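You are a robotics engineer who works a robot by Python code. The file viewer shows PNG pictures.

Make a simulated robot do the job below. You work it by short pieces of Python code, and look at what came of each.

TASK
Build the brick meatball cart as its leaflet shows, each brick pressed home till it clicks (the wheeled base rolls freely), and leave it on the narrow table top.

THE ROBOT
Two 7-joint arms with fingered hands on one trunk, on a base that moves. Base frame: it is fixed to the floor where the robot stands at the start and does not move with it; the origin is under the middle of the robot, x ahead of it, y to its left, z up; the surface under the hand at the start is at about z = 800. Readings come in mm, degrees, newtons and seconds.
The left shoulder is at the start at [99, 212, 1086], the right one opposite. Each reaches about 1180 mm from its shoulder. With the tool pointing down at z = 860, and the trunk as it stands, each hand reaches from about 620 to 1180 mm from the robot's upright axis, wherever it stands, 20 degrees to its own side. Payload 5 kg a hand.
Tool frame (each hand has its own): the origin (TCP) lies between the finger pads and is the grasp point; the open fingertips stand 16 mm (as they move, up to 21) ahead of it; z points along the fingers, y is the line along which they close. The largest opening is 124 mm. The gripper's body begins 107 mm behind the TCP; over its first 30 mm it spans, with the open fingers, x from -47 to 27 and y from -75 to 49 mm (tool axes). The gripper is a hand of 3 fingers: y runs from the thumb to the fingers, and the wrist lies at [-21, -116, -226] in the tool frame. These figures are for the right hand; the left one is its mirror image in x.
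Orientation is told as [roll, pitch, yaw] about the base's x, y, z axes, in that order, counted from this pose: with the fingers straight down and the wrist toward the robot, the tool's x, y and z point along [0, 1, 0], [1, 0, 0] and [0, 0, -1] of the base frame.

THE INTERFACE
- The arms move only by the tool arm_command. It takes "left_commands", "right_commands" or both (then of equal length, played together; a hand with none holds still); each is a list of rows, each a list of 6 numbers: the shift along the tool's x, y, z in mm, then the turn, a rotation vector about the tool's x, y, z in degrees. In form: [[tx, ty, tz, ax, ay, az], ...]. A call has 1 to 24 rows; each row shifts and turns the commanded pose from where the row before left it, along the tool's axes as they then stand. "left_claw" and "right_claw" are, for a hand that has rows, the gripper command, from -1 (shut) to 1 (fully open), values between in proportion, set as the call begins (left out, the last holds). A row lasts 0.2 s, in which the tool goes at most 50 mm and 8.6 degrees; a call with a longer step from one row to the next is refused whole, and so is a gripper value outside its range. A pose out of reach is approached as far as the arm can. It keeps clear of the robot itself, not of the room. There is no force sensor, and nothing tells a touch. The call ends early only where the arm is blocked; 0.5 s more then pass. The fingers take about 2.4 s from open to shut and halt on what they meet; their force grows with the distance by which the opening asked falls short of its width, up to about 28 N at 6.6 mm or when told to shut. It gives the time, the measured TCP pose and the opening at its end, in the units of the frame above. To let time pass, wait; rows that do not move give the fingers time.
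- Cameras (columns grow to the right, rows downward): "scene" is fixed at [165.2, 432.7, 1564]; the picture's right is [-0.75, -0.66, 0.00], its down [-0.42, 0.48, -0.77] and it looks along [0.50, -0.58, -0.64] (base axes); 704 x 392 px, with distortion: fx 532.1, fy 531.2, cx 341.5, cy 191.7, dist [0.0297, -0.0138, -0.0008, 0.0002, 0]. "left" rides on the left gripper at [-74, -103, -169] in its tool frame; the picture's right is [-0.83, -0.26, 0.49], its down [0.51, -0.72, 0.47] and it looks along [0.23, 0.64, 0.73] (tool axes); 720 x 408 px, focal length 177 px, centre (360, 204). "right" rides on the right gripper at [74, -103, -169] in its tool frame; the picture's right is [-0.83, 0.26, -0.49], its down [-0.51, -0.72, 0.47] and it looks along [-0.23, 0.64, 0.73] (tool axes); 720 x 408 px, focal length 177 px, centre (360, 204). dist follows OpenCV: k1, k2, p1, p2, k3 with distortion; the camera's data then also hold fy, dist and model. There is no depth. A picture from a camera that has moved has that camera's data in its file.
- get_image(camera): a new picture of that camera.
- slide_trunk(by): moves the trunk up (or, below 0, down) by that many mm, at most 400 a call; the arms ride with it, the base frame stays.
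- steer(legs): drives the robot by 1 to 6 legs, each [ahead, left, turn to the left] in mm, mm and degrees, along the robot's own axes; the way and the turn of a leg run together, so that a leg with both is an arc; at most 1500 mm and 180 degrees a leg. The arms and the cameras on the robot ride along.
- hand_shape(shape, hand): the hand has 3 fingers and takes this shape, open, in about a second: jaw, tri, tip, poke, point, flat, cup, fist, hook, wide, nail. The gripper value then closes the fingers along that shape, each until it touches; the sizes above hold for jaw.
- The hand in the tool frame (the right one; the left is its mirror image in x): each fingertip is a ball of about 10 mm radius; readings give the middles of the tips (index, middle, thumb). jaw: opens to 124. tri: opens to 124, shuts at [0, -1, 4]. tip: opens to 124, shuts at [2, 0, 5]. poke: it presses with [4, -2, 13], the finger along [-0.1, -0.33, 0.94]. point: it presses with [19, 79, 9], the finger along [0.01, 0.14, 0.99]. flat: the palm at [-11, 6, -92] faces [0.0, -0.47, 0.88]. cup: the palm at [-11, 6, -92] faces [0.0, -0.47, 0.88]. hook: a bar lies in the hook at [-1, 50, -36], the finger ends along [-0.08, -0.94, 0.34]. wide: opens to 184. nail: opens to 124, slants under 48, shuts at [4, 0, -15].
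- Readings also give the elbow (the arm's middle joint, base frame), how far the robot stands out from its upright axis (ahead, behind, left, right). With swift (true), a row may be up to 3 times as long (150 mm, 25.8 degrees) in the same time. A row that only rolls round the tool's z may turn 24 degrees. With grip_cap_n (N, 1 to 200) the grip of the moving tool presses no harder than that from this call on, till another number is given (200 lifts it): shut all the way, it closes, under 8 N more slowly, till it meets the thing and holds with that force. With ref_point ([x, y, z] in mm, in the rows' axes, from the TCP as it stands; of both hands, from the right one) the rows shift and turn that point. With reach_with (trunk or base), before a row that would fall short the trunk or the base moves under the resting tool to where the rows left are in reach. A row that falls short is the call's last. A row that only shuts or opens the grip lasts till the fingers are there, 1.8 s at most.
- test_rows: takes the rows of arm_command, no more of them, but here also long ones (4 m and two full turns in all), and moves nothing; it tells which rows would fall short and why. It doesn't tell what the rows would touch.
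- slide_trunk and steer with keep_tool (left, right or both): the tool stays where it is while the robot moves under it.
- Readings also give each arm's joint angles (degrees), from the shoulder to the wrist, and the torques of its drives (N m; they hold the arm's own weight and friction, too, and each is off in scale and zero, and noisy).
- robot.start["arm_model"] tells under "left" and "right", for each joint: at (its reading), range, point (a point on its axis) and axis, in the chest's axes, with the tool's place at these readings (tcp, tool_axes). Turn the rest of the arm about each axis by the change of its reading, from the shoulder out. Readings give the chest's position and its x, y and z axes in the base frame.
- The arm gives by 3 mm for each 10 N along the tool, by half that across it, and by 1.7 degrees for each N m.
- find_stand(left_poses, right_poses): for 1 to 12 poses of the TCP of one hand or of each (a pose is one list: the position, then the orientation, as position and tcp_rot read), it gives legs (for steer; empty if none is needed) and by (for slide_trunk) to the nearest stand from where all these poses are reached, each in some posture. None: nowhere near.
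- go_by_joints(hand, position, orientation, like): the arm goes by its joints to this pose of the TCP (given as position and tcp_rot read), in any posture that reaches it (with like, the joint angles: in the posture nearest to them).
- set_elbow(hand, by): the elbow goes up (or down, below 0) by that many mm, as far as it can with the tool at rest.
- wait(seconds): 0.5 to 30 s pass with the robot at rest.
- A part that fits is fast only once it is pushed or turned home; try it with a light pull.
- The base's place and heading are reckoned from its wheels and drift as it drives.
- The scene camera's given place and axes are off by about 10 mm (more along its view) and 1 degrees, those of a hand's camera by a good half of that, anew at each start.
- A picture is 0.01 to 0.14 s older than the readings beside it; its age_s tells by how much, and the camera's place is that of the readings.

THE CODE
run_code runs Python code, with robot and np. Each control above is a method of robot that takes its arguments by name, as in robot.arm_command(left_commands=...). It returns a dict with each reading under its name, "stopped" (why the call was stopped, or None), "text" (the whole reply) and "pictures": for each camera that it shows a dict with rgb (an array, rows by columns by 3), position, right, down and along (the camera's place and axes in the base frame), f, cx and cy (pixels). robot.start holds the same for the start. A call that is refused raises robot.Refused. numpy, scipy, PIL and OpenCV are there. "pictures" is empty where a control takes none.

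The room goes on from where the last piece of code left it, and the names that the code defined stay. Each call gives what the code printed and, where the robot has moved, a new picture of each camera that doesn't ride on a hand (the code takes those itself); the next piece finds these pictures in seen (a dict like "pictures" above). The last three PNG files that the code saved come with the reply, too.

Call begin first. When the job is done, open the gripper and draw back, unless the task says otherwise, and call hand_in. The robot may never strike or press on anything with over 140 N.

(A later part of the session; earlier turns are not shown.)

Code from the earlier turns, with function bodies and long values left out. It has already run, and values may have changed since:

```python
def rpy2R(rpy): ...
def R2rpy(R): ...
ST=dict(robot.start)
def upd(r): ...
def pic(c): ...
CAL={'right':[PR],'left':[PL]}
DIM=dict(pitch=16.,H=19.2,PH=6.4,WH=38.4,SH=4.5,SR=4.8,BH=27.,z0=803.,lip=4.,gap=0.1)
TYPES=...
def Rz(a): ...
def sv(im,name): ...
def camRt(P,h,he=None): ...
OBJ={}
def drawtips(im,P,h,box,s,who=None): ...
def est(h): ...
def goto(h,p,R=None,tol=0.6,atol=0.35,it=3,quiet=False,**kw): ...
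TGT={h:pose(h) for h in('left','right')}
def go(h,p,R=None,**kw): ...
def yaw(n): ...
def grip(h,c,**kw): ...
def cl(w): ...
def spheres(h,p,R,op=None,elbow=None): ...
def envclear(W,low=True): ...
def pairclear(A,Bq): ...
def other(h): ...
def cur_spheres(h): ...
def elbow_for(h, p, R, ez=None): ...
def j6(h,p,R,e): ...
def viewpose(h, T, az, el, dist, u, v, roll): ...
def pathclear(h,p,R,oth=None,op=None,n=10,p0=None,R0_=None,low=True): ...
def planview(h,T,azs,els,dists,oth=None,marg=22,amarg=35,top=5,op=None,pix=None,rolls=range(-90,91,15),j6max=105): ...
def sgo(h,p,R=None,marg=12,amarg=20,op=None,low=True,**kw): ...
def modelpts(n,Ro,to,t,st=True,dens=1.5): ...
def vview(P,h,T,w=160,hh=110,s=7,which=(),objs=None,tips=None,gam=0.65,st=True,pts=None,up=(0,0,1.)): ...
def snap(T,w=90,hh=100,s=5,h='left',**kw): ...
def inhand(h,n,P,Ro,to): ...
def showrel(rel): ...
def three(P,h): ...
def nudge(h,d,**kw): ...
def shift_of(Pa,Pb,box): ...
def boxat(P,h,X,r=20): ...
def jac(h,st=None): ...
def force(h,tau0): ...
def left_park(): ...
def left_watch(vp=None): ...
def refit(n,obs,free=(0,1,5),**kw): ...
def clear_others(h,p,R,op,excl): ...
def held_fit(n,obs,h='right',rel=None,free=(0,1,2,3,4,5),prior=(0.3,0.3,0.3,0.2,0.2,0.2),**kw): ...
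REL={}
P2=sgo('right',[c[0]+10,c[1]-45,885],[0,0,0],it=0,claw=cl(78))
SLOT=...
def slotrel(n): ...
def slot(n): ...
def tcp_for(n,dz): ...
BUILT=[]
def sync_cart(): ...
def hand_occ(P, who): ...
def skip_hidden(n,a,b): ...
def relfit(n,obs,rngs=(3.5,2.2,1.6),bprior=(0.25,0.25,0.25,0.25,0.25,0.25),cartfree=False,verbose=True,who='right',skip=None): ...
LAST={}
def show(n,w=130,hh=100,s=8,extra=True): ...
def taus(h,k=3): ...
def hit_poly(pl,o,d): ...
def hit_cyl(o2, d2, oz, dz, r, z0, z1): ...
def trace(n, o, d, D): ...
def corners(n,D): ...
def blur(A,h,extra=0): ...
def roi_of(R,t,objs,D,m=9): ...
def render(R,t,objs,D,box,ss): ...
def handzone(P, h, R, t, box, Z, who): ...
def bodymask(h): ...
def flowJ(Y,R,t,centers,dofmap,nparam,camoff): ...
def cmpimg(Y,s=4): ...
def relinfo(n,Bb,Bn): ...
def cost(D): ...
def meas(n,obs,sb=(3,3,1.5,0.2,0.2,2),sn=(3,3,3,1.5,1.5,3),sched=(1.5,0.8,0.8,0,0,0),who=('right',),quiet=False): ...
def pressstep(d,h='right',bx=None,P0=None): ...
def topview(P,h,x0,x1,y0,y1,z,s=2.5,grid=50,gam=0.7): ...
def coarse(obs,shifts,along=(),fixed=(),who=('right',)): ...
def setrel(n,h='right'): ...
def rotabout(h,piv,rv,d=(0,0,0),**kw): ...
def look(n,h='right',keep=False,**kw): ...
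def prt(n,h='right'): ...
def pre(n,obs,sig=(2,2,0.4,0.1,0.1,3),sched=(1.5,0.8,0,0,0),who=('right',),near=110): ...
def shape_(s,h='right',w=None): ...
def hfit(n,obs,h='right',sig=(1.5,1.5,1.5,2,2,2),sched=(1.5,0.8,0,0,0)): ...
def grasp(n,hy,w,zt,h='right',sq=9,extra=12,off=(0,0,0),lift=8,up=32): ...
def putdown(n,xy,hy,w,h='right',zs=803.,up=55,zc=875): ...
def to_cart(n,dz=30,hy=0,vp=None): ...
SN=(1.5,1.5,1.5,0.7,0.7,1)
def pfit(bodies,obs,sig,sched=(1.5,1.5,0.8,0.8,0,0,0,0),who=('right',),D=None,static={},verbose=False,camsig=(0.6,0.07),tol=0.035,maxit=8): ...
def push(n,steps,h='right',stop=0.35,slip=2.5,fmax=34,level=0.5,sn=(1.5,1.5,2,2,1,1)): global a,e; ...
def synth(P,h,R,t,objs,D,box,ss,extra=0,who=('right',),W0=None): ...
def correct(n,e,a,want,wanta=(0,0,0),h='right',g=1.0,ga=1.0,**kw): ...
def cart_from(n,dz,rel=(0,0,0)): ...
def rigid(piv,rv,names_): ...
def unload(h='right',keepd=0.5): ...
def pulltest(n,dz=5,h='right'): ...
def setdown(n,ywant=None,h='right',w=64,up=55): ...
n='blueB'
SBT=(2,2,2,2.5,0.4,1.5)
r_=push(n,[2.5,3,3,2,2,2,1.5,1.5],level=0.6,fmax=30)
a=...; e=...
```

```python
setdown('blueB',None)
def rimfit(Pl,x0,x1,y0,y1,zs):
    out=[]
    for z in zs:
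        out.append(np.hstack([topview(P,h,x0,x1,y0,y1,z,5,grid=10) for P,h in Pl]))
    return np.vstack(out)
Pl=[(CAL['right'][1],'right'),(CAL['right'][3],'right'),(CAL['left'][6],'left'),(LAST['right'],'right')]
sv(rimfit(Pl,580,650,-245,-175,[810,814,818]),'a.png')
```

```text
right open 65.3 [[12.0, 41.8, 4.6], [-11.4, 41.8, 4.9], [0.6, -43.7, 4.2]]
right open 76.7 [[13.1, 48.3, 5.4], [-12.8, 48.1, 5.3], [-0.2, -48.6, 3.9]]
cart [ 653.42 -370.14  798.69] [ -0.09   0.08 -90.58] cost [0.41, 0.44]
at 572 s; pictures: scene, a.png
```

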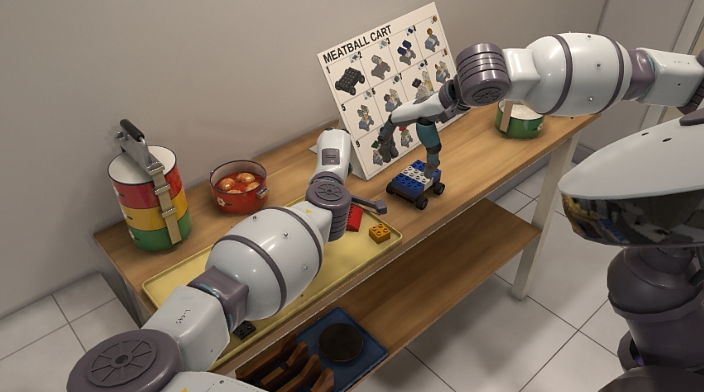

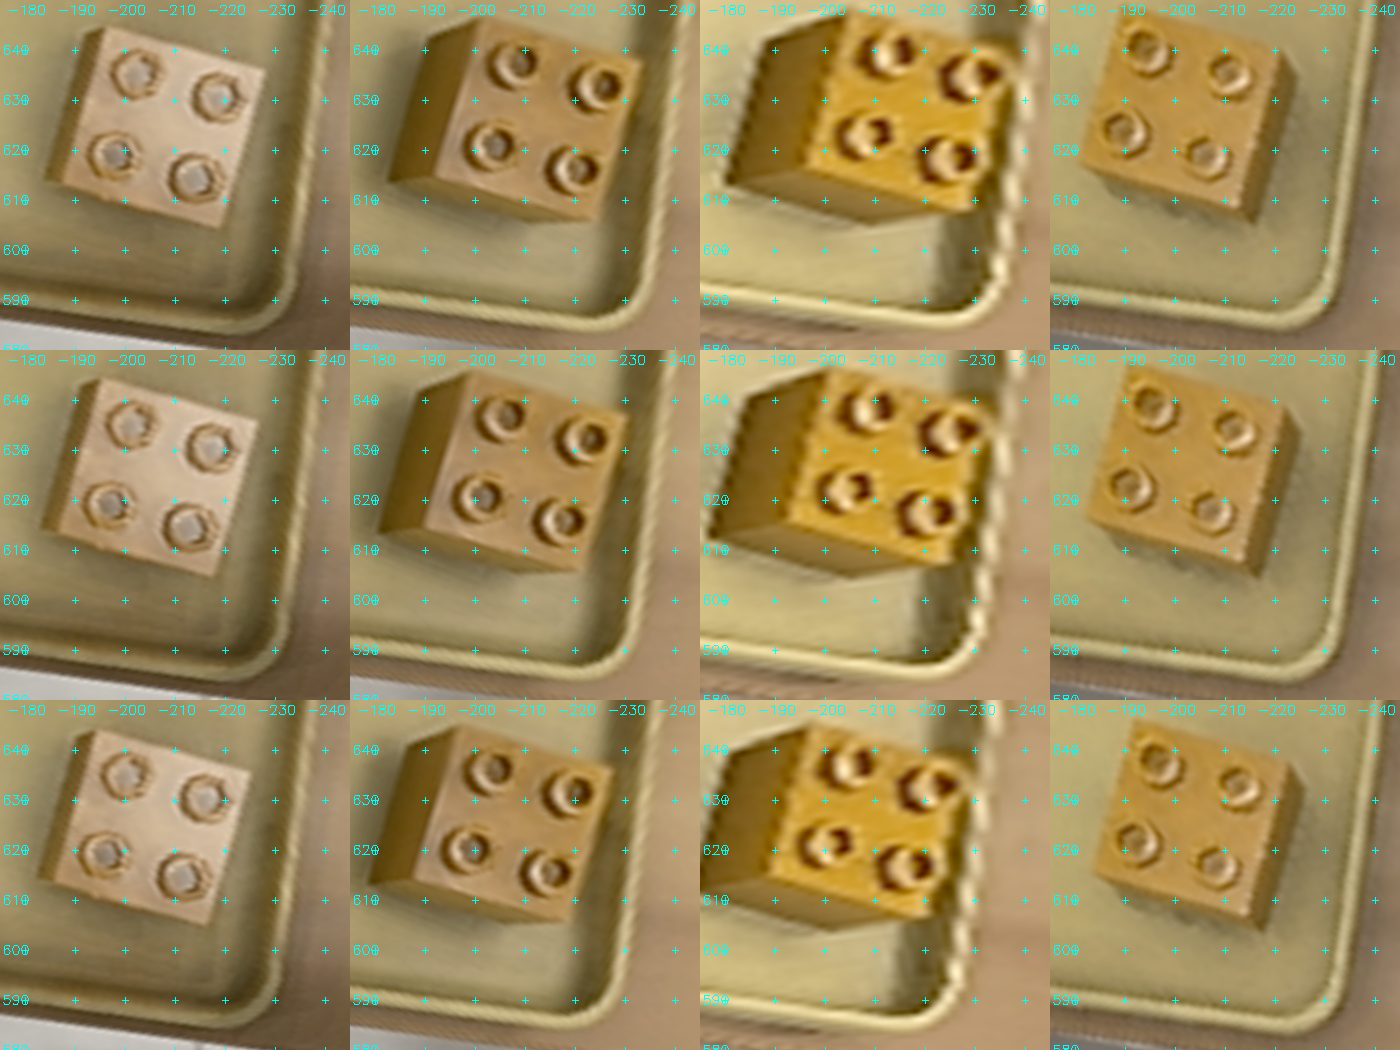

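```python
left_park()
sgo('right',[650,-260,930],[0,0,0],it=0,quiet=True,claw=1)
grip('right',1);shape_('tip',w=2)
n='ochre';c=OBJ[n][1]
P=sgo('right',[c[0]+20,c[1]-45,890],[0,0,0],it=0,quiet=True);pre(n,[(P,'right')])
def drag(n,to,hy,h='right',off=(0,0),F=2.5,top=None):
    c=OBJ[n][1]+OBJ[n][0]@np.r_[off,0];top=top or DIM[TYPES[n][2]]+4.3
    go(h,[c[0],c[1],c[2]+top+45],[0,0,hy],it=0,quiet=True)
    go(h,[c[0],c[1],c[2]+top+18],it=2,step=10,quiet=True);nudge(h,[0,0,-0.5]);t0_=taus(h)
    for i in range(9):
        nudge(h,[0,0,-1.2]);p,R,P=est(h);f=force(h,t0_)[2];print('  z',(p[2]-c[2]-top).round(1),'defl',(p[2]-TGT[h][0][2]).round(1),'F',f.round(1))
        if f>F and p[2]-TGT[h][0][2]>0.5: break
    d=np.r_[np.array(to)-OBJ[n][1][:2],0];nudge(h,d,step=6);OBJ[n]=(OBJ[n][0],OBJ[n][1]+d)
    nudge(h,[0,0,50],step=12)
drag(n,[640,-135],yaw(n))
c=OBJ[n][1]
P=sgo('right',[c[0]+20,c[1]-45,890],[0,0,0],it=0,quiet=True)
sv(topview(P,'right',570,760,-260,-60,826,4,grid=20),'a.png')
```

```text
left at [ 696.62  428.13 1003.73] [ -0.55 -15.19 -19.84] res [-3.38 -1.87 -6.27] its 0 cmd-p [0. 0. 0.] open 10.8 q [147.  88. -98. 117.  87. -50.  12.]
right open 123.8 [[12.6, 71.5, 3.7], [-12.0, 71.0, 5.2], [0.5, -71.8, 2.2]]
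tip 119.8 [[0.1, 67.0, 3.6], [-12.3, -3.6, -56.7], [0.5, -71.8, 2.2]]
right open 0.2 [[5.3, 3.8, 5.4], [-11.8, -5.1, -63.3], [-1.1, -8.7, 3.6]]
ochre [ 625.36 -204.19  803.08] [  0.     0.   -16.07] [0.4]
  z 17.2 defl 0.9 F -2.1
  z 16.8 defl 1.7 F 0.5
  z 17.1 defl 3.2 F 3.8
at 596 s; pictures: scene, a.png
```

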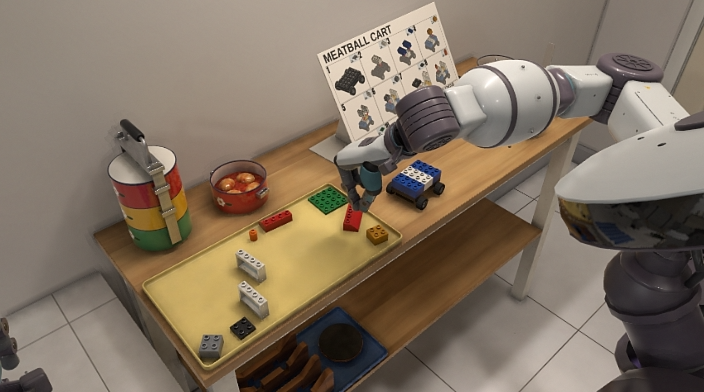

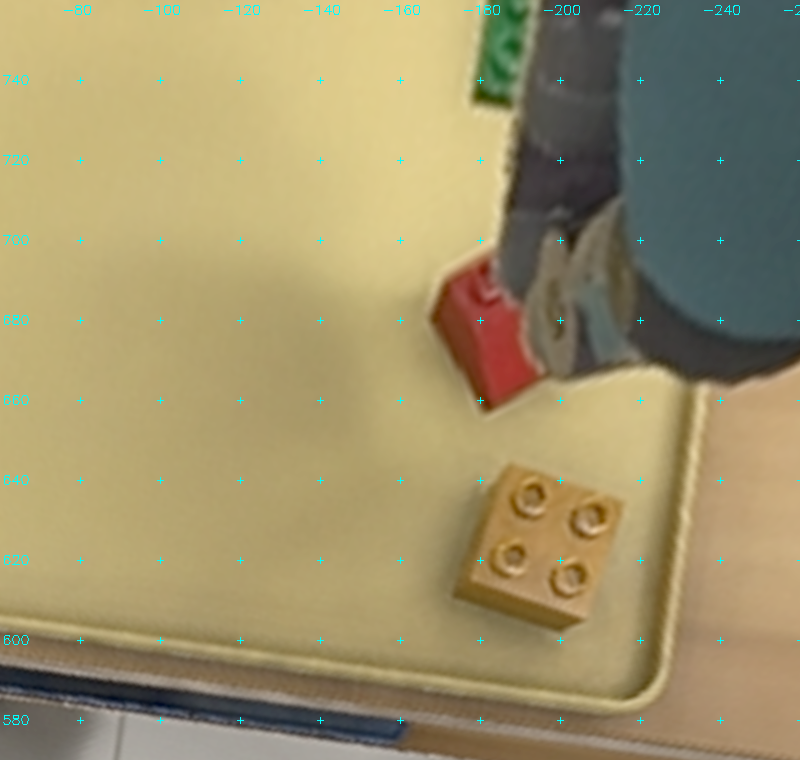

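```python
OBJ[n]=(Rz(-19),np.array([624,-195.5,803.]))
P=sgo('right',[650,-250,890],[0,0,0],it=0,quiet=True);pre(n,[(P,'right')],sched=(2.5,1.5,0.8,0));print(OBJ['redB'][1],yaw('redB'));pre('redB',[(P,'right')])
def slide(n,to,hy,w,zt,h='right',sq=4.5,extra=7,off=(0,0,0),hy2=None):
    c=OBJ[n][1]+Rz(hy)@np.array(off,float);R=rpy2R([0,0,hy])
    go(h,[c[0],c[1],c[2]+zt+40],R,it=0,claw=cl(w+extra),quiet=True);grip(h,cl(w+extra))
    go(h,[c[0],c[1],c[2]+zt+12],R,it=2,step=12,quiet=True)
    P=go(h,[c[0],c[1],c[2]+zt],step=5)
    grip(h,cl(w-sq))
    d=np.r_[np.array(to)-OBJ[n][1][:2],0];nudge(h,d,step=6);OBJ[n]=(OBJ[n][0],OBJ[n][1]+d)
    print(ST[h+'_opening']);grip(h,cl(w+extra+4));nudge(h,[0,0,50],step=12)
slide(n,[642,-130],yaw(n),32,24.2)
c=OBJ[n][1]
P=sgo('right',[c[0]+20,c[1]-55,890],[0,0,0],it=0,quiet=True)
sv(topview(P,'right',570,760,-260,-60,826,4,grid=20),'a.png')
```

```text
ochre [ 626.72 -198.25  802.98] [  0.01   0.02 -18.85] [0.41]
[ 695.67 -206.68  803.08] -59.82320766884324
redB [ 695.8  -207.23  802.89] [  0.     0.01 -59.51] [0.47]
right open 39.7 [[0.8, 28.4, 5.1], [-11.9, -3.9, -57.2], [0.1, -30.7, 3.1]]
right at [ 627.06 -198.29  827.78] [ -0.     0.07 -18.97] res [ 0.34 -0.03  0.6 ] its 3 cmd-p [ 0.72 -0.74  2.37] open 39.4 q [114.  58. -81. 136.  47. -96.  92.]
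right open 29.4 [[1.7, 22.9, 4.9], [-12.3, -3.6, -69.9], [-0.3, -23.7, 3.0]]
29.4
right open 44.1 [[1.0, 32.3, 4.7], [-13.3, -4.8, -57.5], [0.4, -32.0, 2.2]]
at 613 s; pictures: scene, a.png
```

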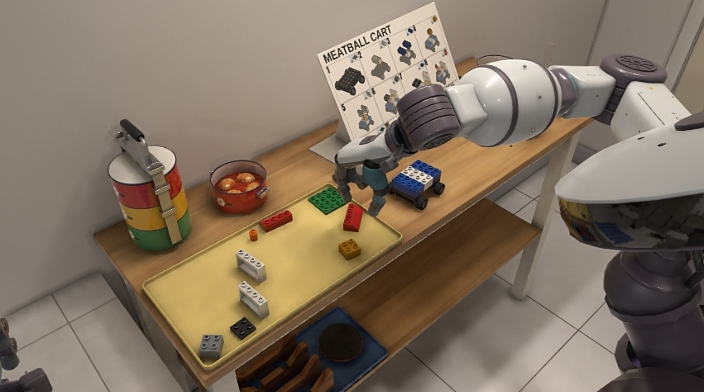

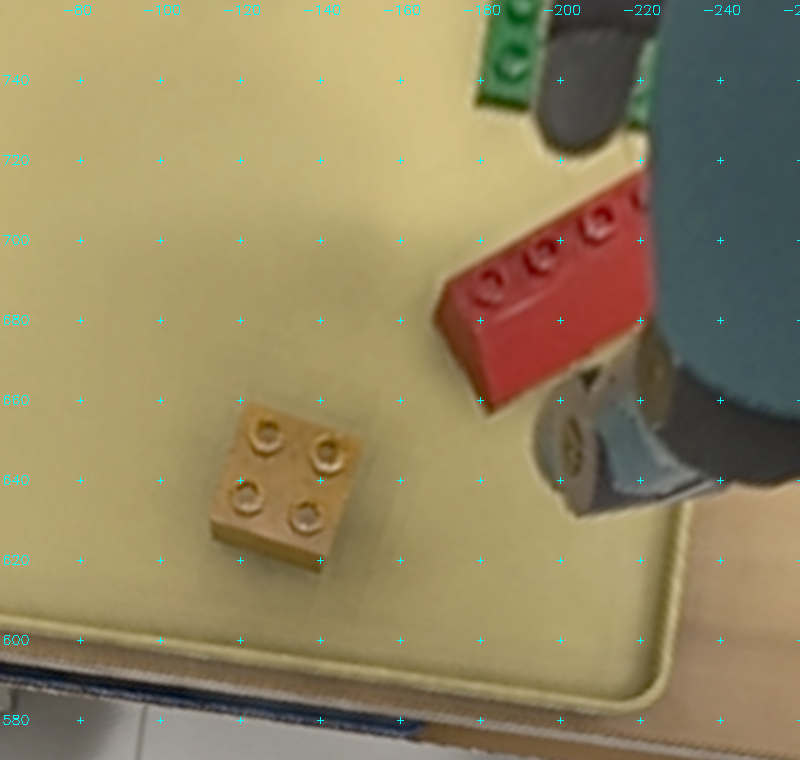

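```python
OBJ[n]=(Rz(-19),np.array([640,-133,803.]));pre(n,[(P,'right')],sched=(2.5,1.5,0.8,0))
grip('right',1);shape_('tri',w=44)
P=grasp(n,yaw(n),32,19.3,sq=9,extra=10)
assert ST['right_opening']>23
nudge('right',[0,0,60],step=15)
VP=viewpose('left',np.array([654,-365,862.]),103,18,190,535,195,20)
to_cart(n,20)
e,a=look(n,sn=(2,2,2,1.5,1.5,2));showrel(REL[n]);show(n,130,110,8)
```

```text
ochre [ 641.63 -131.78  803.06] [ -0.     0.02 -18.22] [0.44]
right open 121.9 [[-0.2, 70.9, 3.0], [-13.3, -3.9, -56.8], [0.1, -72.4, 2.2]]
tri 116.5 [[12.0, 70.6, 3.7], [-12.9, 71.4, 5.4], [-0.1, -72.6, 2.6]]
right open 44.6 [[11.8, 31.0, 5.1], [-12.5, 31.3, 5.1], [-0.1, -33.5, 2.5]]
right at [ 641.49 -130.5   823.61] [  0.11   0.23 -18.18] res [-0.14  1.28  1.25] its 3 cmd-p [-0.02  1.4   3.84] open 41.2 q [ 114.   49.  -82.  132.   46. -100.   96.]
right open 33.4 [[12.6, 25.7, 4.3], [-11.6, 25.8, 4.6], [-0.6, -28.4, 4.5]]
right open 27.1 [[13.3, 23.4, 4.8], [-12.1, 22.8, 4.7], [0.2, -23.6, 2.1]]
   in hand: t [-1.21  0.56 20.51] rot [-0.12 -0.22 -0.03]
ochre [ 641.56 -131.46  810.79] [  0.14   0.05 -18.35] [0.36]
   in hand: t [-0.79  0.59 20.54] rot [-0.   -0.17 -0.17]
open 28.0
target [ 652.83 -385.45  890.4 ] [ 0.08  0.26 -0.42]
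left at [ 804.76 -287.47  884.59] [ -4.69 -49.01 -44.83] res [ 1.15 -1.92 -1.26] its 0 cmd-p [0. 0. 0.] open 10.8 q [119.  20. -98. 100. -15. -33. 103.]
ochre off [ 0.14 -1.01 19.99] rot [-0.83  0.25  1.02] sd [0.12 0.18 0.08] | cart [ 653.52 -370.15  798.66] [ -0.13   0.06 -90.63] cost [0.5, 0.44]
   in hand: t [-1.54  0.04 20.74] rot [-0.52  0.17  0.62]
at 644 s; pictures: scene, a.png, b.png
```

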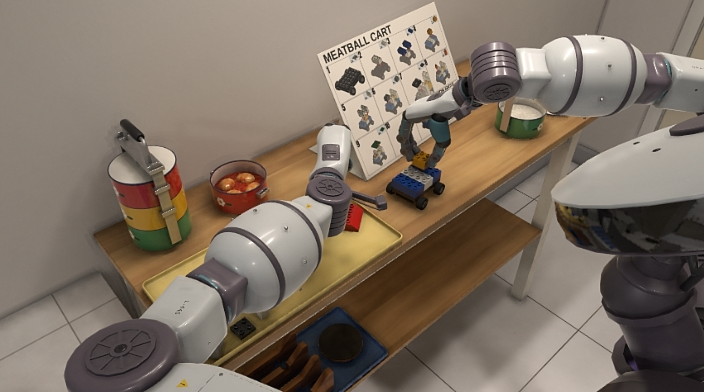

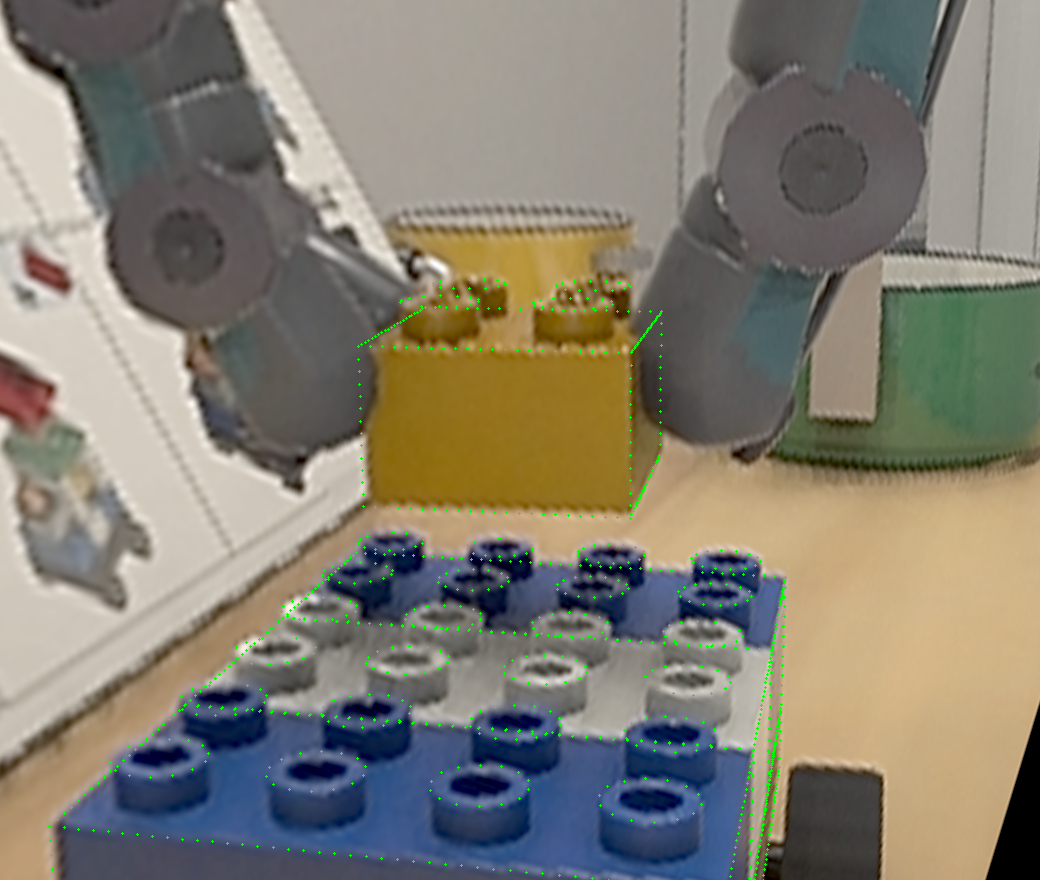

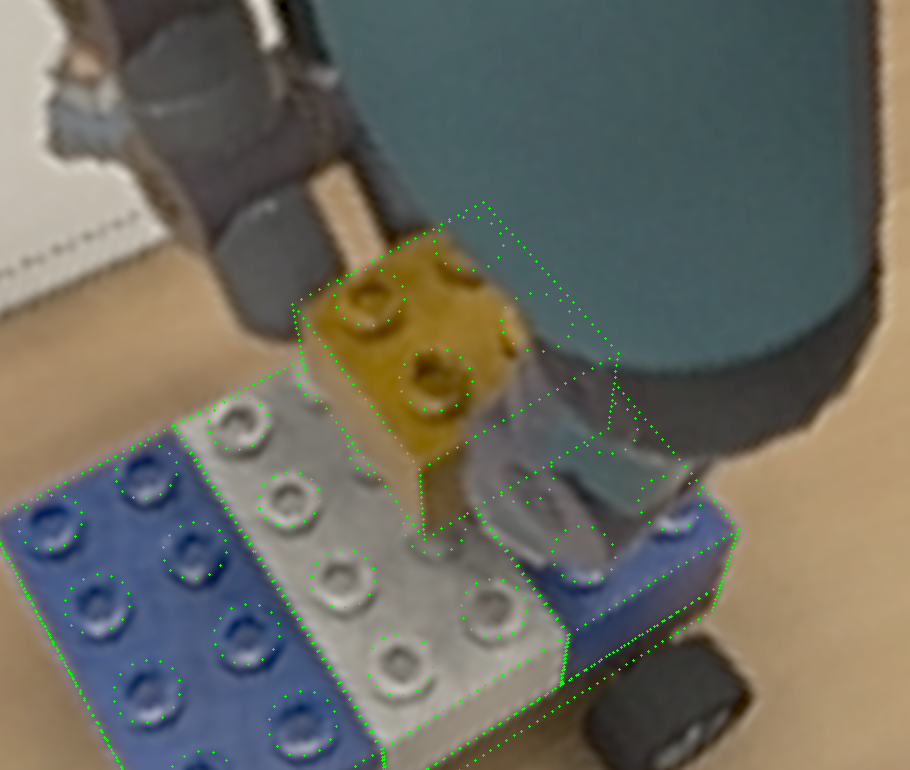

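```python
def align(n,want,wanta=(0,0,0),h='right',tol=0.22,atol=0.6,it=4,sn=SN,sb=(2,2,1.5,0.3,0.3,1.5)):
    global e,a
    for i in range(it):
        correct(n,e,a,want,wanta,h=h,ga=0.7,g=1.0 if i==0 else 0.9);e,a=look(n,h,sn=sn,sb=sb,sched=(0.8,0))
        if np.abs(e[:2]-want[:2]).max()<tol and abs(e[2]-want[2])<1 and abs(a[2]-wanta[2])<atol: break
align(n,[0.15,0,7],tol=0.6,it=2);align(n,[0.15,0,5.2]);tau0=taus('right');prt(n)
nudge('right',[0,0,-2.5]);e,a=look(n,sn=SN,sched=(0.8,0));prt(n)
show(n,110,90,9)
```

```text
ochre off [-1.06  1.57  5.5 ] rot [ 0.22 -0.58 -1.8 ] sd [0.09 0.16 0.07] | cart [ 653.45 -370.44  799.1 ] [ -0.15   0.01 -90.6 ] cost [0.51, 0.49]
ochre off [-0.34  0.68  7.95] rot [ 0.47  0.43 -0.78] sd [0.1  0.17 0.07] | cart [ 653.33 -370.28  799.13] [ -0.17   0.   -90.59] cost [0.51, 0.45]
ochre off [ 1.11 -0.87  5.46] rot [ 0.48  0.04 -0.17] sd [0.11 0.19 0.08] | cart [ 653.19 -370.34  799.02] [ -0.17   0.04 -90.6 ] cost [0.48, 0.44]
ochre off [ 0.07 -0.09  5.53] rot [-0.36  0.24 -0.11] sd [0.1  0.17 0.07] | cart [ 653.16 -370.2   798.84] [ -0.18   0.05 -90.61] cost [0.5, 0.47]
      F [-0. -0. -0.] defl [-0.3  0.7  0.5] op 27.3 inhand [-0.9 -0.2 20.9] [ 0.3  0.3 -1.2]
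ochre off [-0.05  0.05  3.41] rot [-0.33  0.4  -0.34] sd [0.1  0.17 0.07] | cart [ 653.1  -370.46  799.16] [ -0.16  -0.   -90.61] cost [0.5, 0.45]
      F [0.3 0.1 2.4] defl [-0.3  0.4  1.2] op 27.5 inhand [-0.8 -0.5 20.5] [ 0.3  0.5 -1.4]
at 647 s; pictures: scene, a.png, b.png
```

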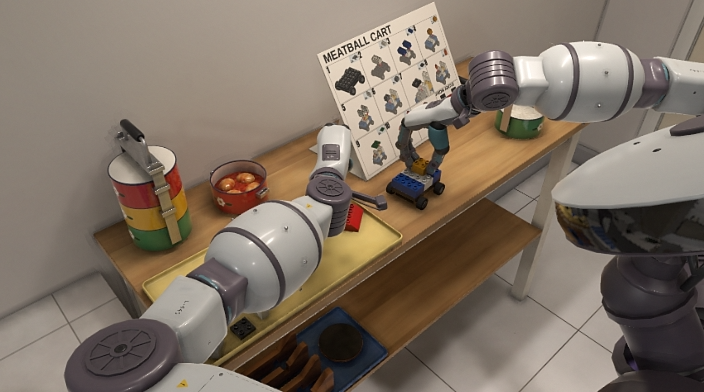

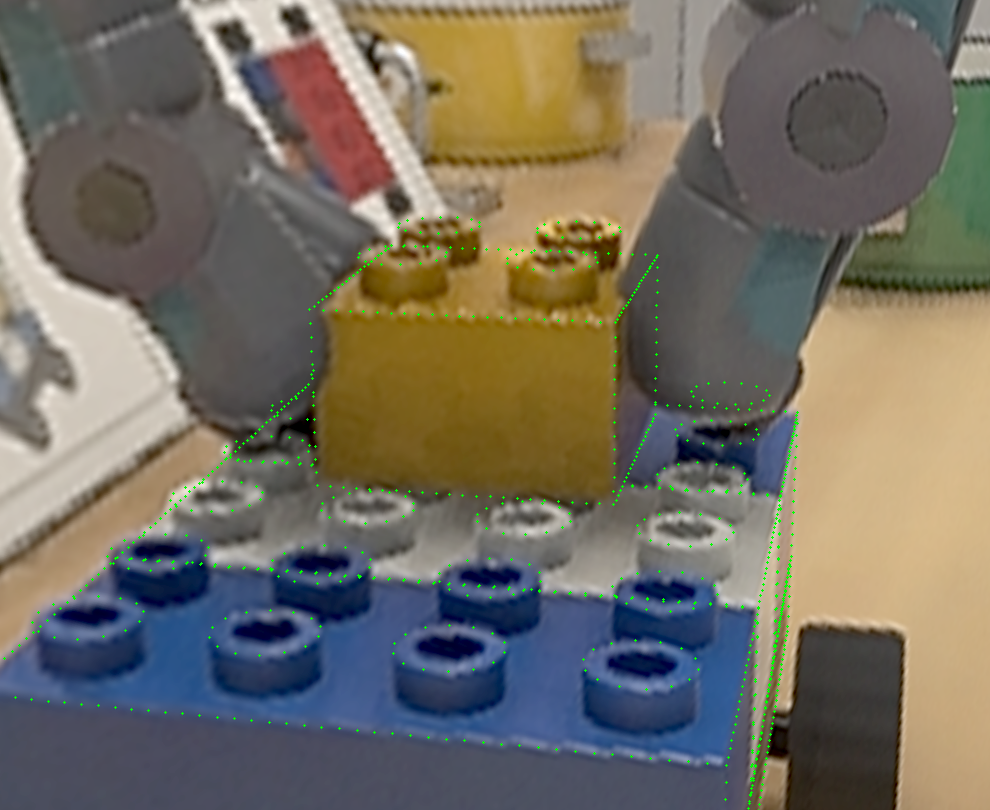

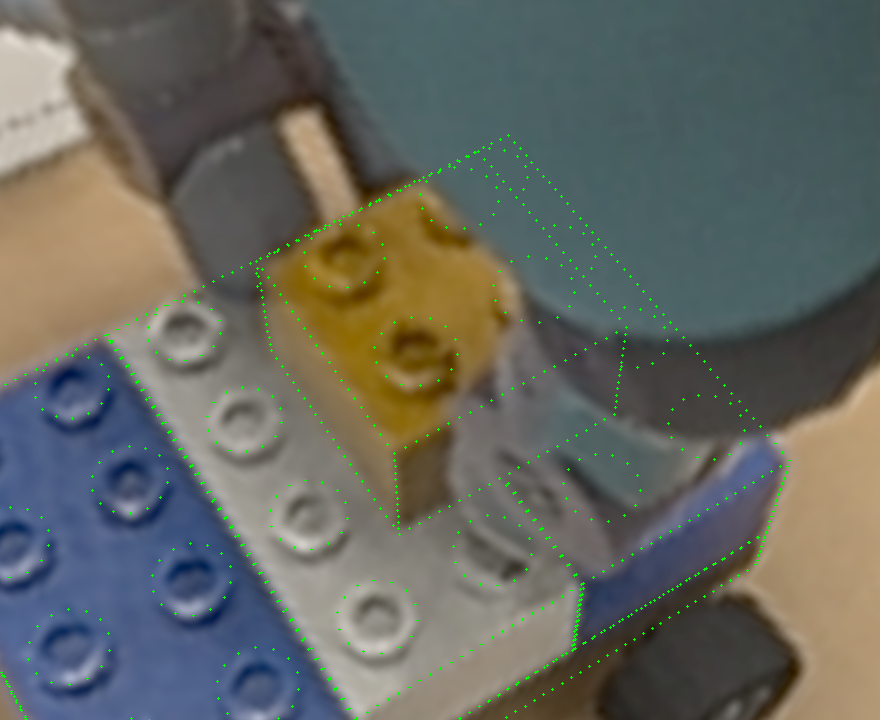

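```python
import inspect
print(push(n,[2.5,2,2,2,2],fmax=28)); show(n,45)
```

```text
ochre off [ 0.   -0.28  3.05] rot [-0.95 -0.2   0.04] sd [0.11 0.18 0.07] | cart [ 653.05 -370.54  799.1 ] [ -0.17  -0.   -90.62] cost [0.48, 0.43]
      F [ 0.7 -0.2  5.7] defl [0.  0.4 2.8] op 27.6 inhand [-1.4 -0.6 20.2] [-0.7  0.3 -1.1]
ochre off [ 0.17 -0.18  2.91] rot [-0.72 -0.15  0.35] sd [0.12 0.17 0.07] | cart [ 653.28 -370.08  799.29] [ -0.13  -0.04 -90.58] cost [0.47, 0.43]
      F [-0.3  0.   7.1] defl [0.5 1.4 4.5] op 28.2 inhand [-1.3 -0.6 20. ] [-0.8  0.1 -0.7]
ochre off [ 0.15 -0.09  2.62] rot [-0.77 -0.24  0.28] sd [0.11 0.16 0.07] | cart [ 652.92 -370.7   799.25] [ -0.15  -0.04 -90.61] cost [0.5, 0.44]
      F [ 1.6  0.3 10.2] defl [-0.4  0.8  5.9] op 28.2 inhand [-1.4 -0.6 19.8] [-1.3 -0.1 -0.8]
ochre off [ 0.1  -0.03  1.03] rot [-0.17 -0.58  0.57] sd [0.11 0.16 0.07] | cart [ 653.09 -369.88  799.51] [ -0.14  -0.02 -90.6 ] cost [0.52, 0.46]
      F [ 2.4  0.3 12. ] defl [-0.2  1.4  6.6] op 27.9 inhand [-1.2 -0.4 19.6] [-1.2 -0.5 -0.7]
ochre off [ 0.28 -0.14  0.81] rot [ 0.05 -0.72  0.81] sd [0.11 0.17 0.07] | cart [ 653.68 -370.56  798.77] [ -0.18  -0.07 -90.65] cost [0.48, 0.47]
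      F [ 0.1  0.1 15.1] defl [0.8 0.8 7.6] op 27.3 inhand [-1.4 -0.3 19.7] [-1.  -0.7 -0.5]
more
at 650 s; pictures: scene, a.png, b.png
```

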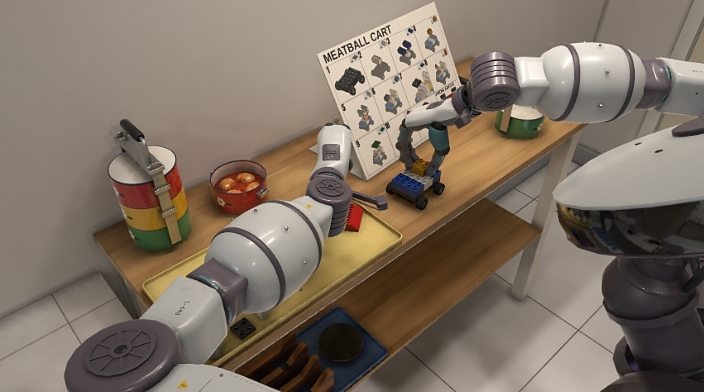

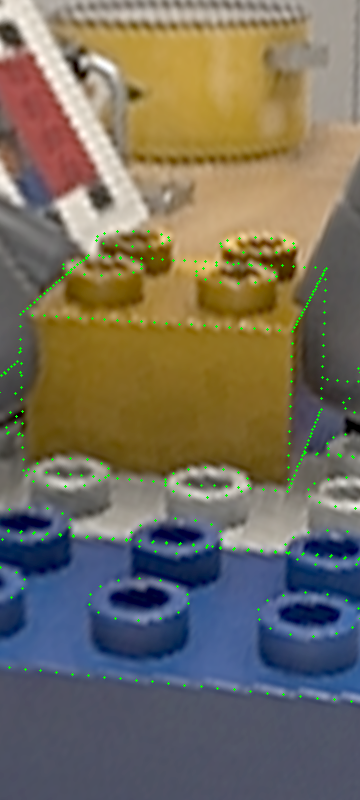

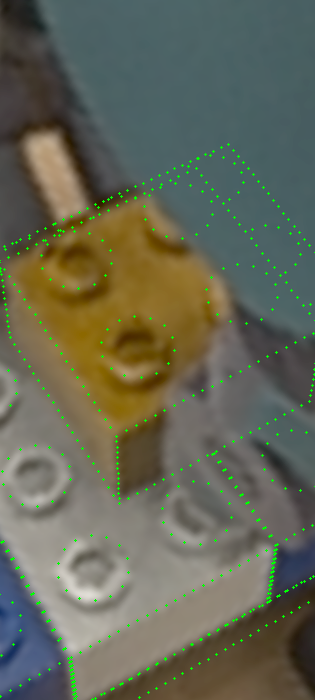

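```python
print(push(n,[1.5,1.5],fmax=24,level=0)); unload(); e,a=look(n,'right',keep=True,sn=SN,sb=(2,2,1.5,1.5,0.3,1.5),sched=(0.8,0));prt(n); show(n,45)
```

```text
ochre off [ 0.31 -0.26  0.87] rot [ 0.02 -0.78  0.87] sd [0.12 0.18 0.08] | cart [ 653.8  -369.48  798.74] [ -0.17   0.01 -90.65] cost [0.47, 0.44]
      F [-1.3  0.6 18.9] defl [0.5 2.2 9.6] op 27.3 inhand [-1.5 -0.2 19.8] [-1.  -0.8 -0.4]
ochre off [ 0.22 -0.41  0.82] rot [-0.16 -0.77  0.47] sd [0.12 0.17 0.08] | cart [ 653.37 -368.53  798.87] [ -0.16  -0.01 -90.63] cost [0.54, 0.42]
      F [-1.2  0.3 21.9] defl [ 0.2  3.  11.2] op 27.3 inhand [-1.6 -0.3 19.7] [-1.2 -0.8 -0.8]
more
ochre off [ 0.12 -0.08  0.84] rot [ 0.03 -0.54  0.3 ] sd [0.11 0.16 0.07] | cart [ 653.01 -370.41  799.21] [ -0.5   -0.01 -90.39] cost [0.51, 0.45]
      F [ 2.   0.6 -0.1] defl [-0.3  0.4  1.2] op 26.8 inhand [-1.3 -0.2 20.4] [-0.9 -0.3 -0.7]
at 653 s; pictures: scene, a.png, b.png
```

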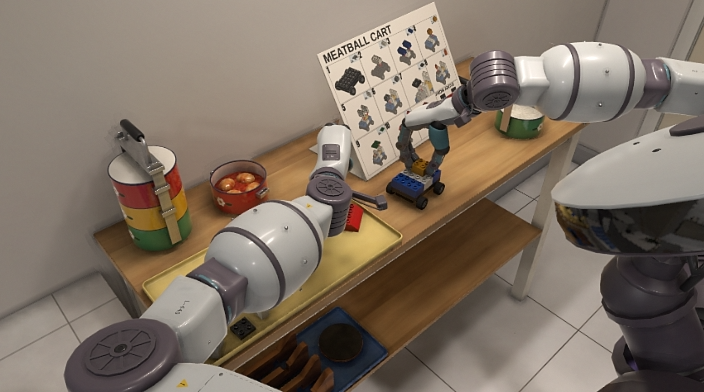

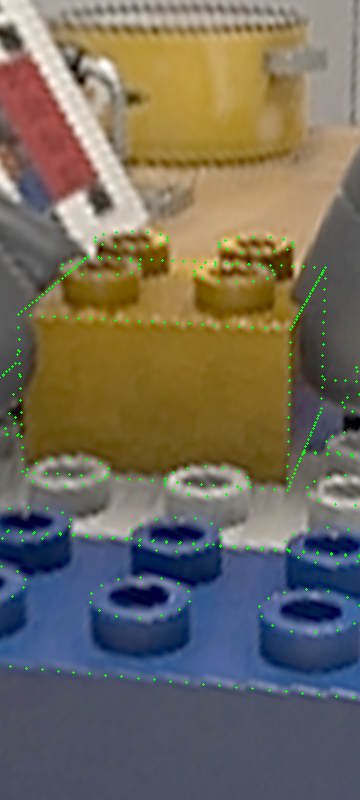

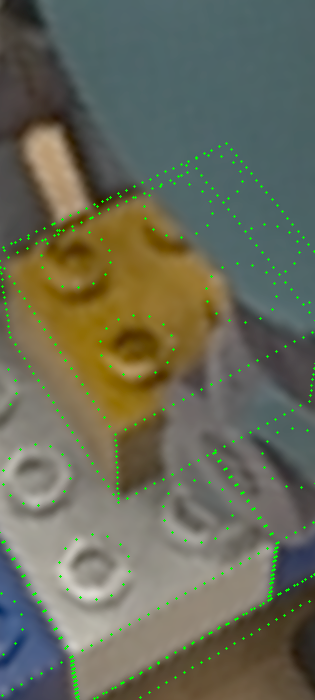

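```python
grip('right',cl(33));grip('right',cl(46));nudge('right',[0,0,14],step=6)
obs=[(pic('right'),'right'),(pic('left'),'left')]
e,a=meas(n,obs,sn=SN,sb=(2,2,1.5,1.5,0.3,1.5),sched=(1.2,0.8,0)); show(n,45)
```

```text
right open 34.1 [[11.2, 26.4, 4.7], [-11.6, 26.2, 4.7], [-0.3, -27.7, 3.0]]
right open 45.2 [[11.9, 31.8, 4.7], [-11.6, 33.0, 5.9], [-0.1, -34.3, 3.1]]
ochre off [0.09 0.22 0.91] rot [ 0.15 -0.38  0.48] sd [0.09 0.15 0.06] | cart [ 653.24 -370.46  798.95] [ -0.11   0.06 -90.37] cost [0.57, 0.45]
at 657 s; pictures: scene, a.png, b.png
```

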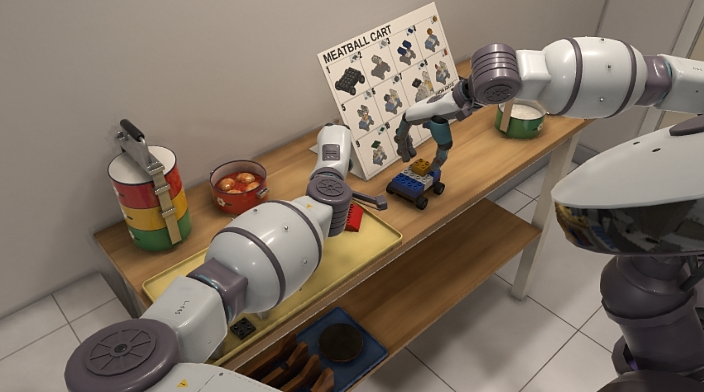

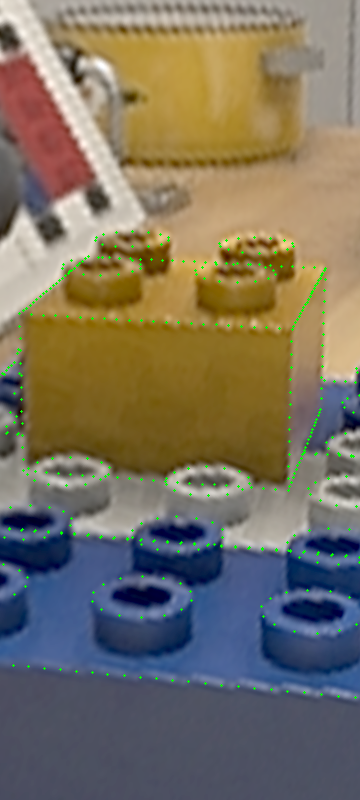

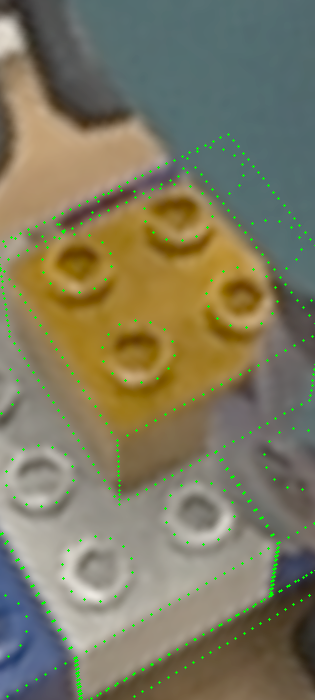

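```python
p,R,P=est('right');print(p,R2rpy(R),OBJ[n][1])
tgt=OBJ[n][1]-R@np.array([-1.0,-0.2,22.6]);print(tgt)
nudge('right',tgt-p,step=5)
grip('right',cl(33));grip('right',cl(24))
e,a=look(n,'right',keep=True,sn=SN,sb=(2,2,1.5,0.3,0.3,1.5),sched=(1.2,0.8,0));tau0=taus('right');prt(n)
print(push(n,[2.5,2.5,2,2,2],fmax=22,level=0,stop=0.2)); show(n,45)
```

```text
[ 653.58 -384.5   884.89] [0.97 0.33 0.68] [ 653.33 -386.29  851.05]
[ 653.66 -385.66  873.66]
right open 33.7 [[12.2, 26.5, 4.7], [-12.0, 26.1, 5.4], [0.2, -27.9, 3.5]]
right open 27.8 [[11.6, 23.6, 4.1], [-12.8, 23.5, 3.6], [-0.4, -23.3, 3.0]]
ochre off [ 0.11 -0.19  0.85] rot [ 0.05 -0.4   0.15] sd [0.11 0.17 0.07] | cart [ 653.03 -370.32  798.88] [ -0.12   0.01 -89.62] cost [0.47, 0.44]
      F [-0. -0. -0.] defl [-0.8  0.8  0.4] op 27.8 inhand [-0.3  0.1 23. ] [-0.9 -0.5 -0.1]
ochre off [ 0.04 -0.19  0.82] rot [ 0.13 -0.37  0.3 ] sd [0.11 0.17 0.07] | cart [ 653.28 -370.1   798.92] [ -0.13   0.05 -89.46] cost [0.47, 0.41]
      F [0.8 0.6 3.6] defl [-0.2  1.   2.5] op 28.0 inhand [-0.3 -0.1 22.5] [-0.8 -0.3  0.2]
ochre off [ 0.1  -0.21  0.8 ] rot [ 0.02 -0.41  0.21] sd [0.09 0.16 0.07] | cart [ 653.29 -369.81  798.8 ] [ -0.14   0.02 -89.46] cost [0.48, 0.45]
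      F [0.8 0.5 6.2] defl [-0.2  1.4  4.7] op 28.3 inhand [-0.3 -0.  22.4] [-0.9 -0.3  0.1]
ochre off [ 0.17 -0.15  0.09] rot [-0.66 -0.06  0.42] sd [0.11 0.16 0.07] | cart [ 653.51 -370.21  798.96] [ -0.11   0.02 -89.44] cost [0.51, 0.45]
      F [-0.7  1.  11.8] defl [0.1 1.3 5.8] op 28.3 inhand [-0.4  0.1 22. ] [-1.6  0.1  0.3]
down
at 664 s; pictures: scene, a.png, b.png
```

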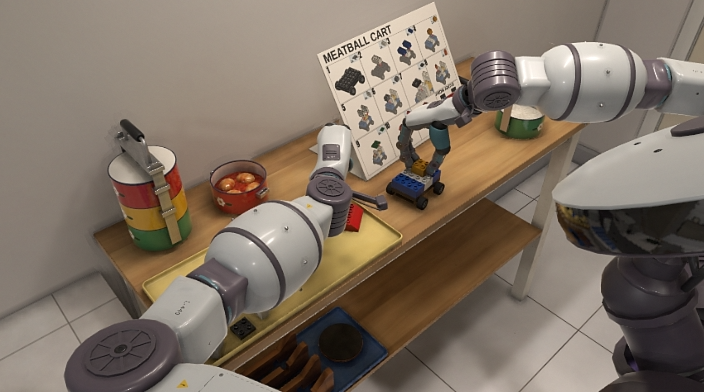

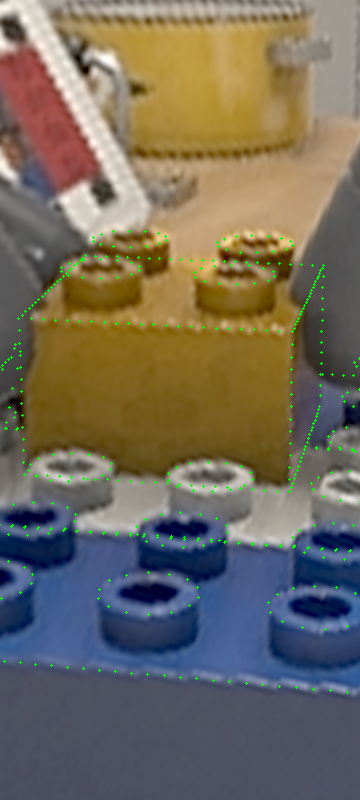

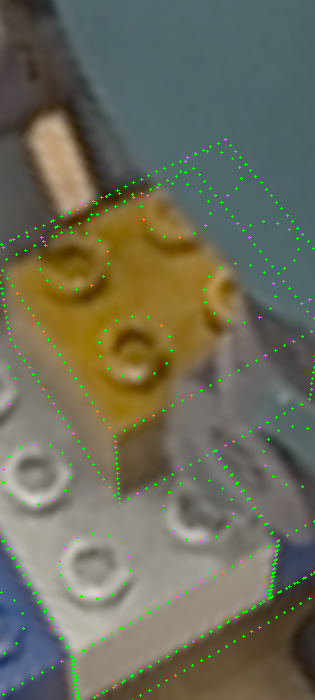

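```python
print(push(n,[2],fmax=22,level=0,stop=-1)); unload(); e,a=pulltest(n,4)
```

```text
ochre off [ 0.18 -0.26 -0.08] rot [-0.57 -0.19  0.34] sd [0.12 0.16 0.07] | cart [ 653.61 -369.69  798.66] [ -0.15   0.01 -89.44] cost [0.52, 0.43]
      F [-1.1  0.8 14.5] defl [0.1 1.8 7.6] op 28.4 inhand [-0.4  0.2 22. ] [-1.5  0.1  0.3]
more
ochre off [ 0.01 -0.27 -0.06] rot [-0.44 -0.08  0.1 ] sd [0.1  0.15 0.06] | cart [ 653.94 -370.37  800.87] [ -0.6   -0.76 -89.33] cost [0.51, 0.47]
      F [ 1.1  1.1 -2.6] defl [0.7 1.5 0.4] op 28.0 inhand [-0.7  0.1 23. ] [-2.2  0.3  0. ]
at 666 s; pictures: scene
```

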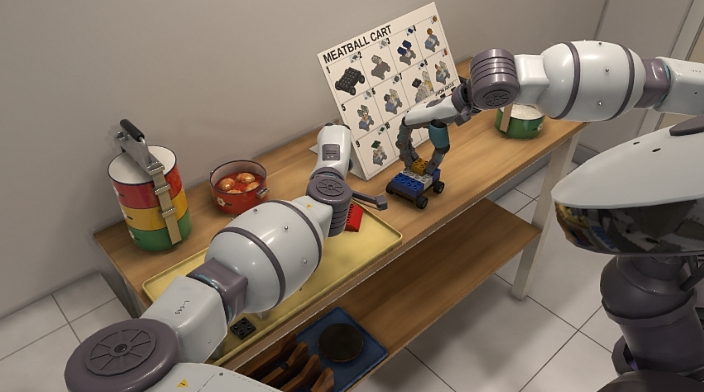

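```python
obs=setdown(n,w=32);print(BUILT);show(n,70)
print({k:(OBJ[k][1].round(1),round(yaw(k),1)) for k in OBJ})
print(SLOT)
```

```text
right open 31.6 [[11.4, 25.8, 4.3], [-12.1, 26.3, 5.0], [0.1, -25.7, 3.6]]
right open 45.0 [[13.8, 32.5, 4.3], [-12.0, 33.5, 4.8], [-0.2, -33.1, 3.0]]
cart [ 653.98 -370.07  798.74] [ -0.04   0.07 -89.41] cost [0.63, 0.44]
['white', 'blueA', 'blueB', 'ochre']
{'winA': (array([684.5,  78.4, 803.1]), np.float64(-3.8)), 'grey': (array([671.7, 181.3, 803.1]), np.float64(39.0)), 'black': (array([663.9, 122.9, 803.1]), np.float64(-4.9)), 'green': (array([ 777.7, -219.5,  803.1]), np.float64(-9.5)), 'redA': (array([816. , -98.4, 803.1]), np.float64(76.3)), 'redB': (array([ 695.8, -207.2,  802.9]), np.float64(-59.5)), 'orange': (array([810.5, -39.6, 803.1]), np.float64(-0.1)), 'base': (array([ 654. , -370.1,  798.7]), np.float64(-89.4)), 'white': (array([ 654. , -370.1,  830.7]), np.float64(0.6)), 'blueA': (array([ 654.3, -402.1,  830.7]), np.float64(0.6)), 'winB': (array([748.5,  26.4, 803. ]), np.float64(0.5)), 'blueB': (array([ 653.7, -338.1,  830.8]), np.float64(0.6)), 'ochre': (array([ 654.2, -386.1,  849.9]), np.float64(0.6))}
{'white': (0, 0, 0, 90), 'blueA': (32, 0, 0, 90), 'blueB': (-32, 0, 0, 90), 'ochre': (16, 0, 19.2, 90), 'winA': (40, 0, 19.2, 90), 'winB': (-8, 0, 19.2, 90), 'grey': (-32, 0, 19.2, 90), 'black': (-32, 0, 38.4, 90), 'orange': (-40, -8, 44.8, 90), 'green': (16, 0, 57.6, 90), 'redA': (32, 0, 64, 90), 'redB': (0, 0, 64, -90)}
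at 671 s; pictures: scene, a.png, b.png
```

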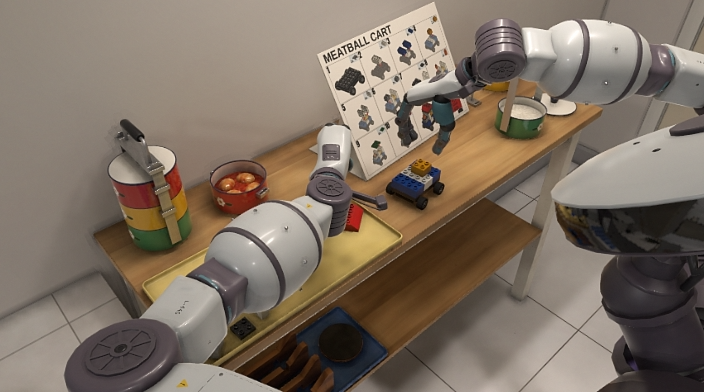

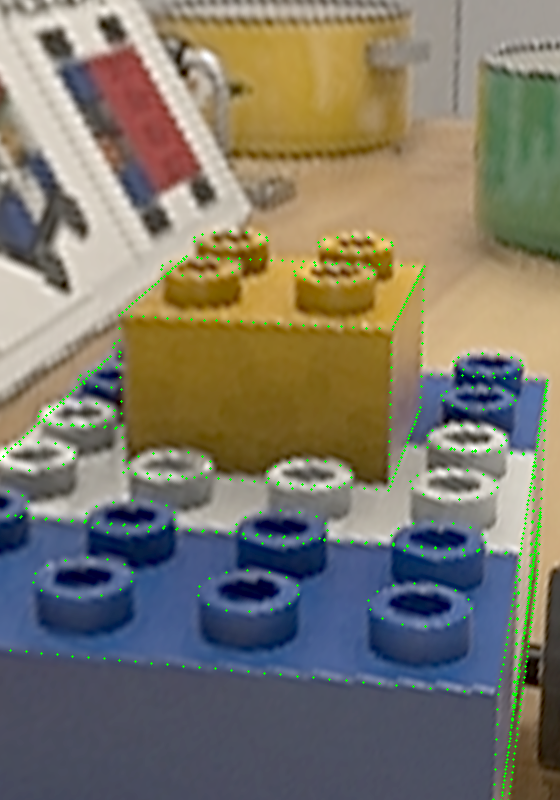

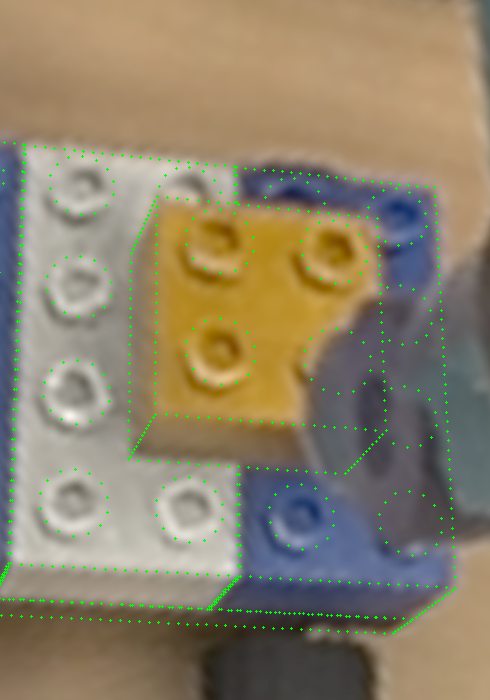

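```python
left_park()
sgo('right',TGT['right'][0]+[0,0,30],it=0,quiet=True)
grip('right',1);shape_('tip','right',76)
OBJ['winA'],OBJ['winB']=OBJ['winB'],OBJ['winA']
n='winA'
sgo('right',[790,-130,880],[0,0,0],it=0);upd(robot.wait(seconds=0.5));P1=pic('right')
sgo('right',[790,-60,900],[0,0,0],it=0);sgo('right',[790,30,900],[0,0,0],it=0);upd(robot.wait(seconds=0.5));P2=pic('right')
pre(n,[(P1,'right'),(P2,'right')])
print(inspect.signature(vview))
sv(vview(P1,'right',OBJ[n][1]+[0,0,20],100,80,7,[]),'a.png');sv(vview(P2,'right',OBJ[n][1]+[0,0,20],100,80,7,[]),'b.png')
```

```text
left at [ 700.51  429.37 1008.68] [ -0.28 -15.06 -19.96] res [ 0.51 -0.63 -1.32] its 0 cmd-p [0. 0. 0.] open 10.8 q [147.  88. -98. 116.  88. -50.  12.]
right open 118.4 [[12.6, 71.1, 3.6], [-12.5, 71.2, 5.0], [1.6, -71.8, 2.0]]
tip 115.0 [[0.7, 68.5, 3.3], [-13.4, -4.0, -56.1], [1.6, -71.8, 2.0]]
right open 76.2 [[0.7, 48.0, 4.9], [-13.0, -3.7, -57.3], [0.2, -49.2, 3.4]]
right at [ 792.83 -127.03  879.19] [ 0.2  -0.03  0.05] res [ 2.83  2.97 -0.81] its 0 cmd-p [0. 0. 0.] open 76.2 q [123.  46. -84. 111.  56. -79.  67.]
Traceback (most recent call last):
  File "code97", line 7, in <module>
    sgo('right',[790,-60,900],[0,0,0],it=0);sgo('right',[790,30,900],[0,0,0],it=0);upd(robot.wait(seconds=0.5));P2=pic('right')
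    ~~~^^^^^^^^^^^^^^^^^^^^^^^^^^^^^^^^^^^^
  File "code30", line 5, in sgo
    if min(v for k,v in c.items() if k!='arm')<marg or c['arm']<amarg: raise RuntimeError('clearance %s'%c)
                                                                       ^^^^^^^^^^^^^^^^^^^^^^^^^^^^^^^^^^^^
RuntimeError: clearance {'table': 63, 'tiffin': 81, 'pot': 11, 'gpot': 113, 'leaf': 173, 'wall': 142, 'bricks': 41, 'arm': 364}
at 690 s; pictures: scene
```

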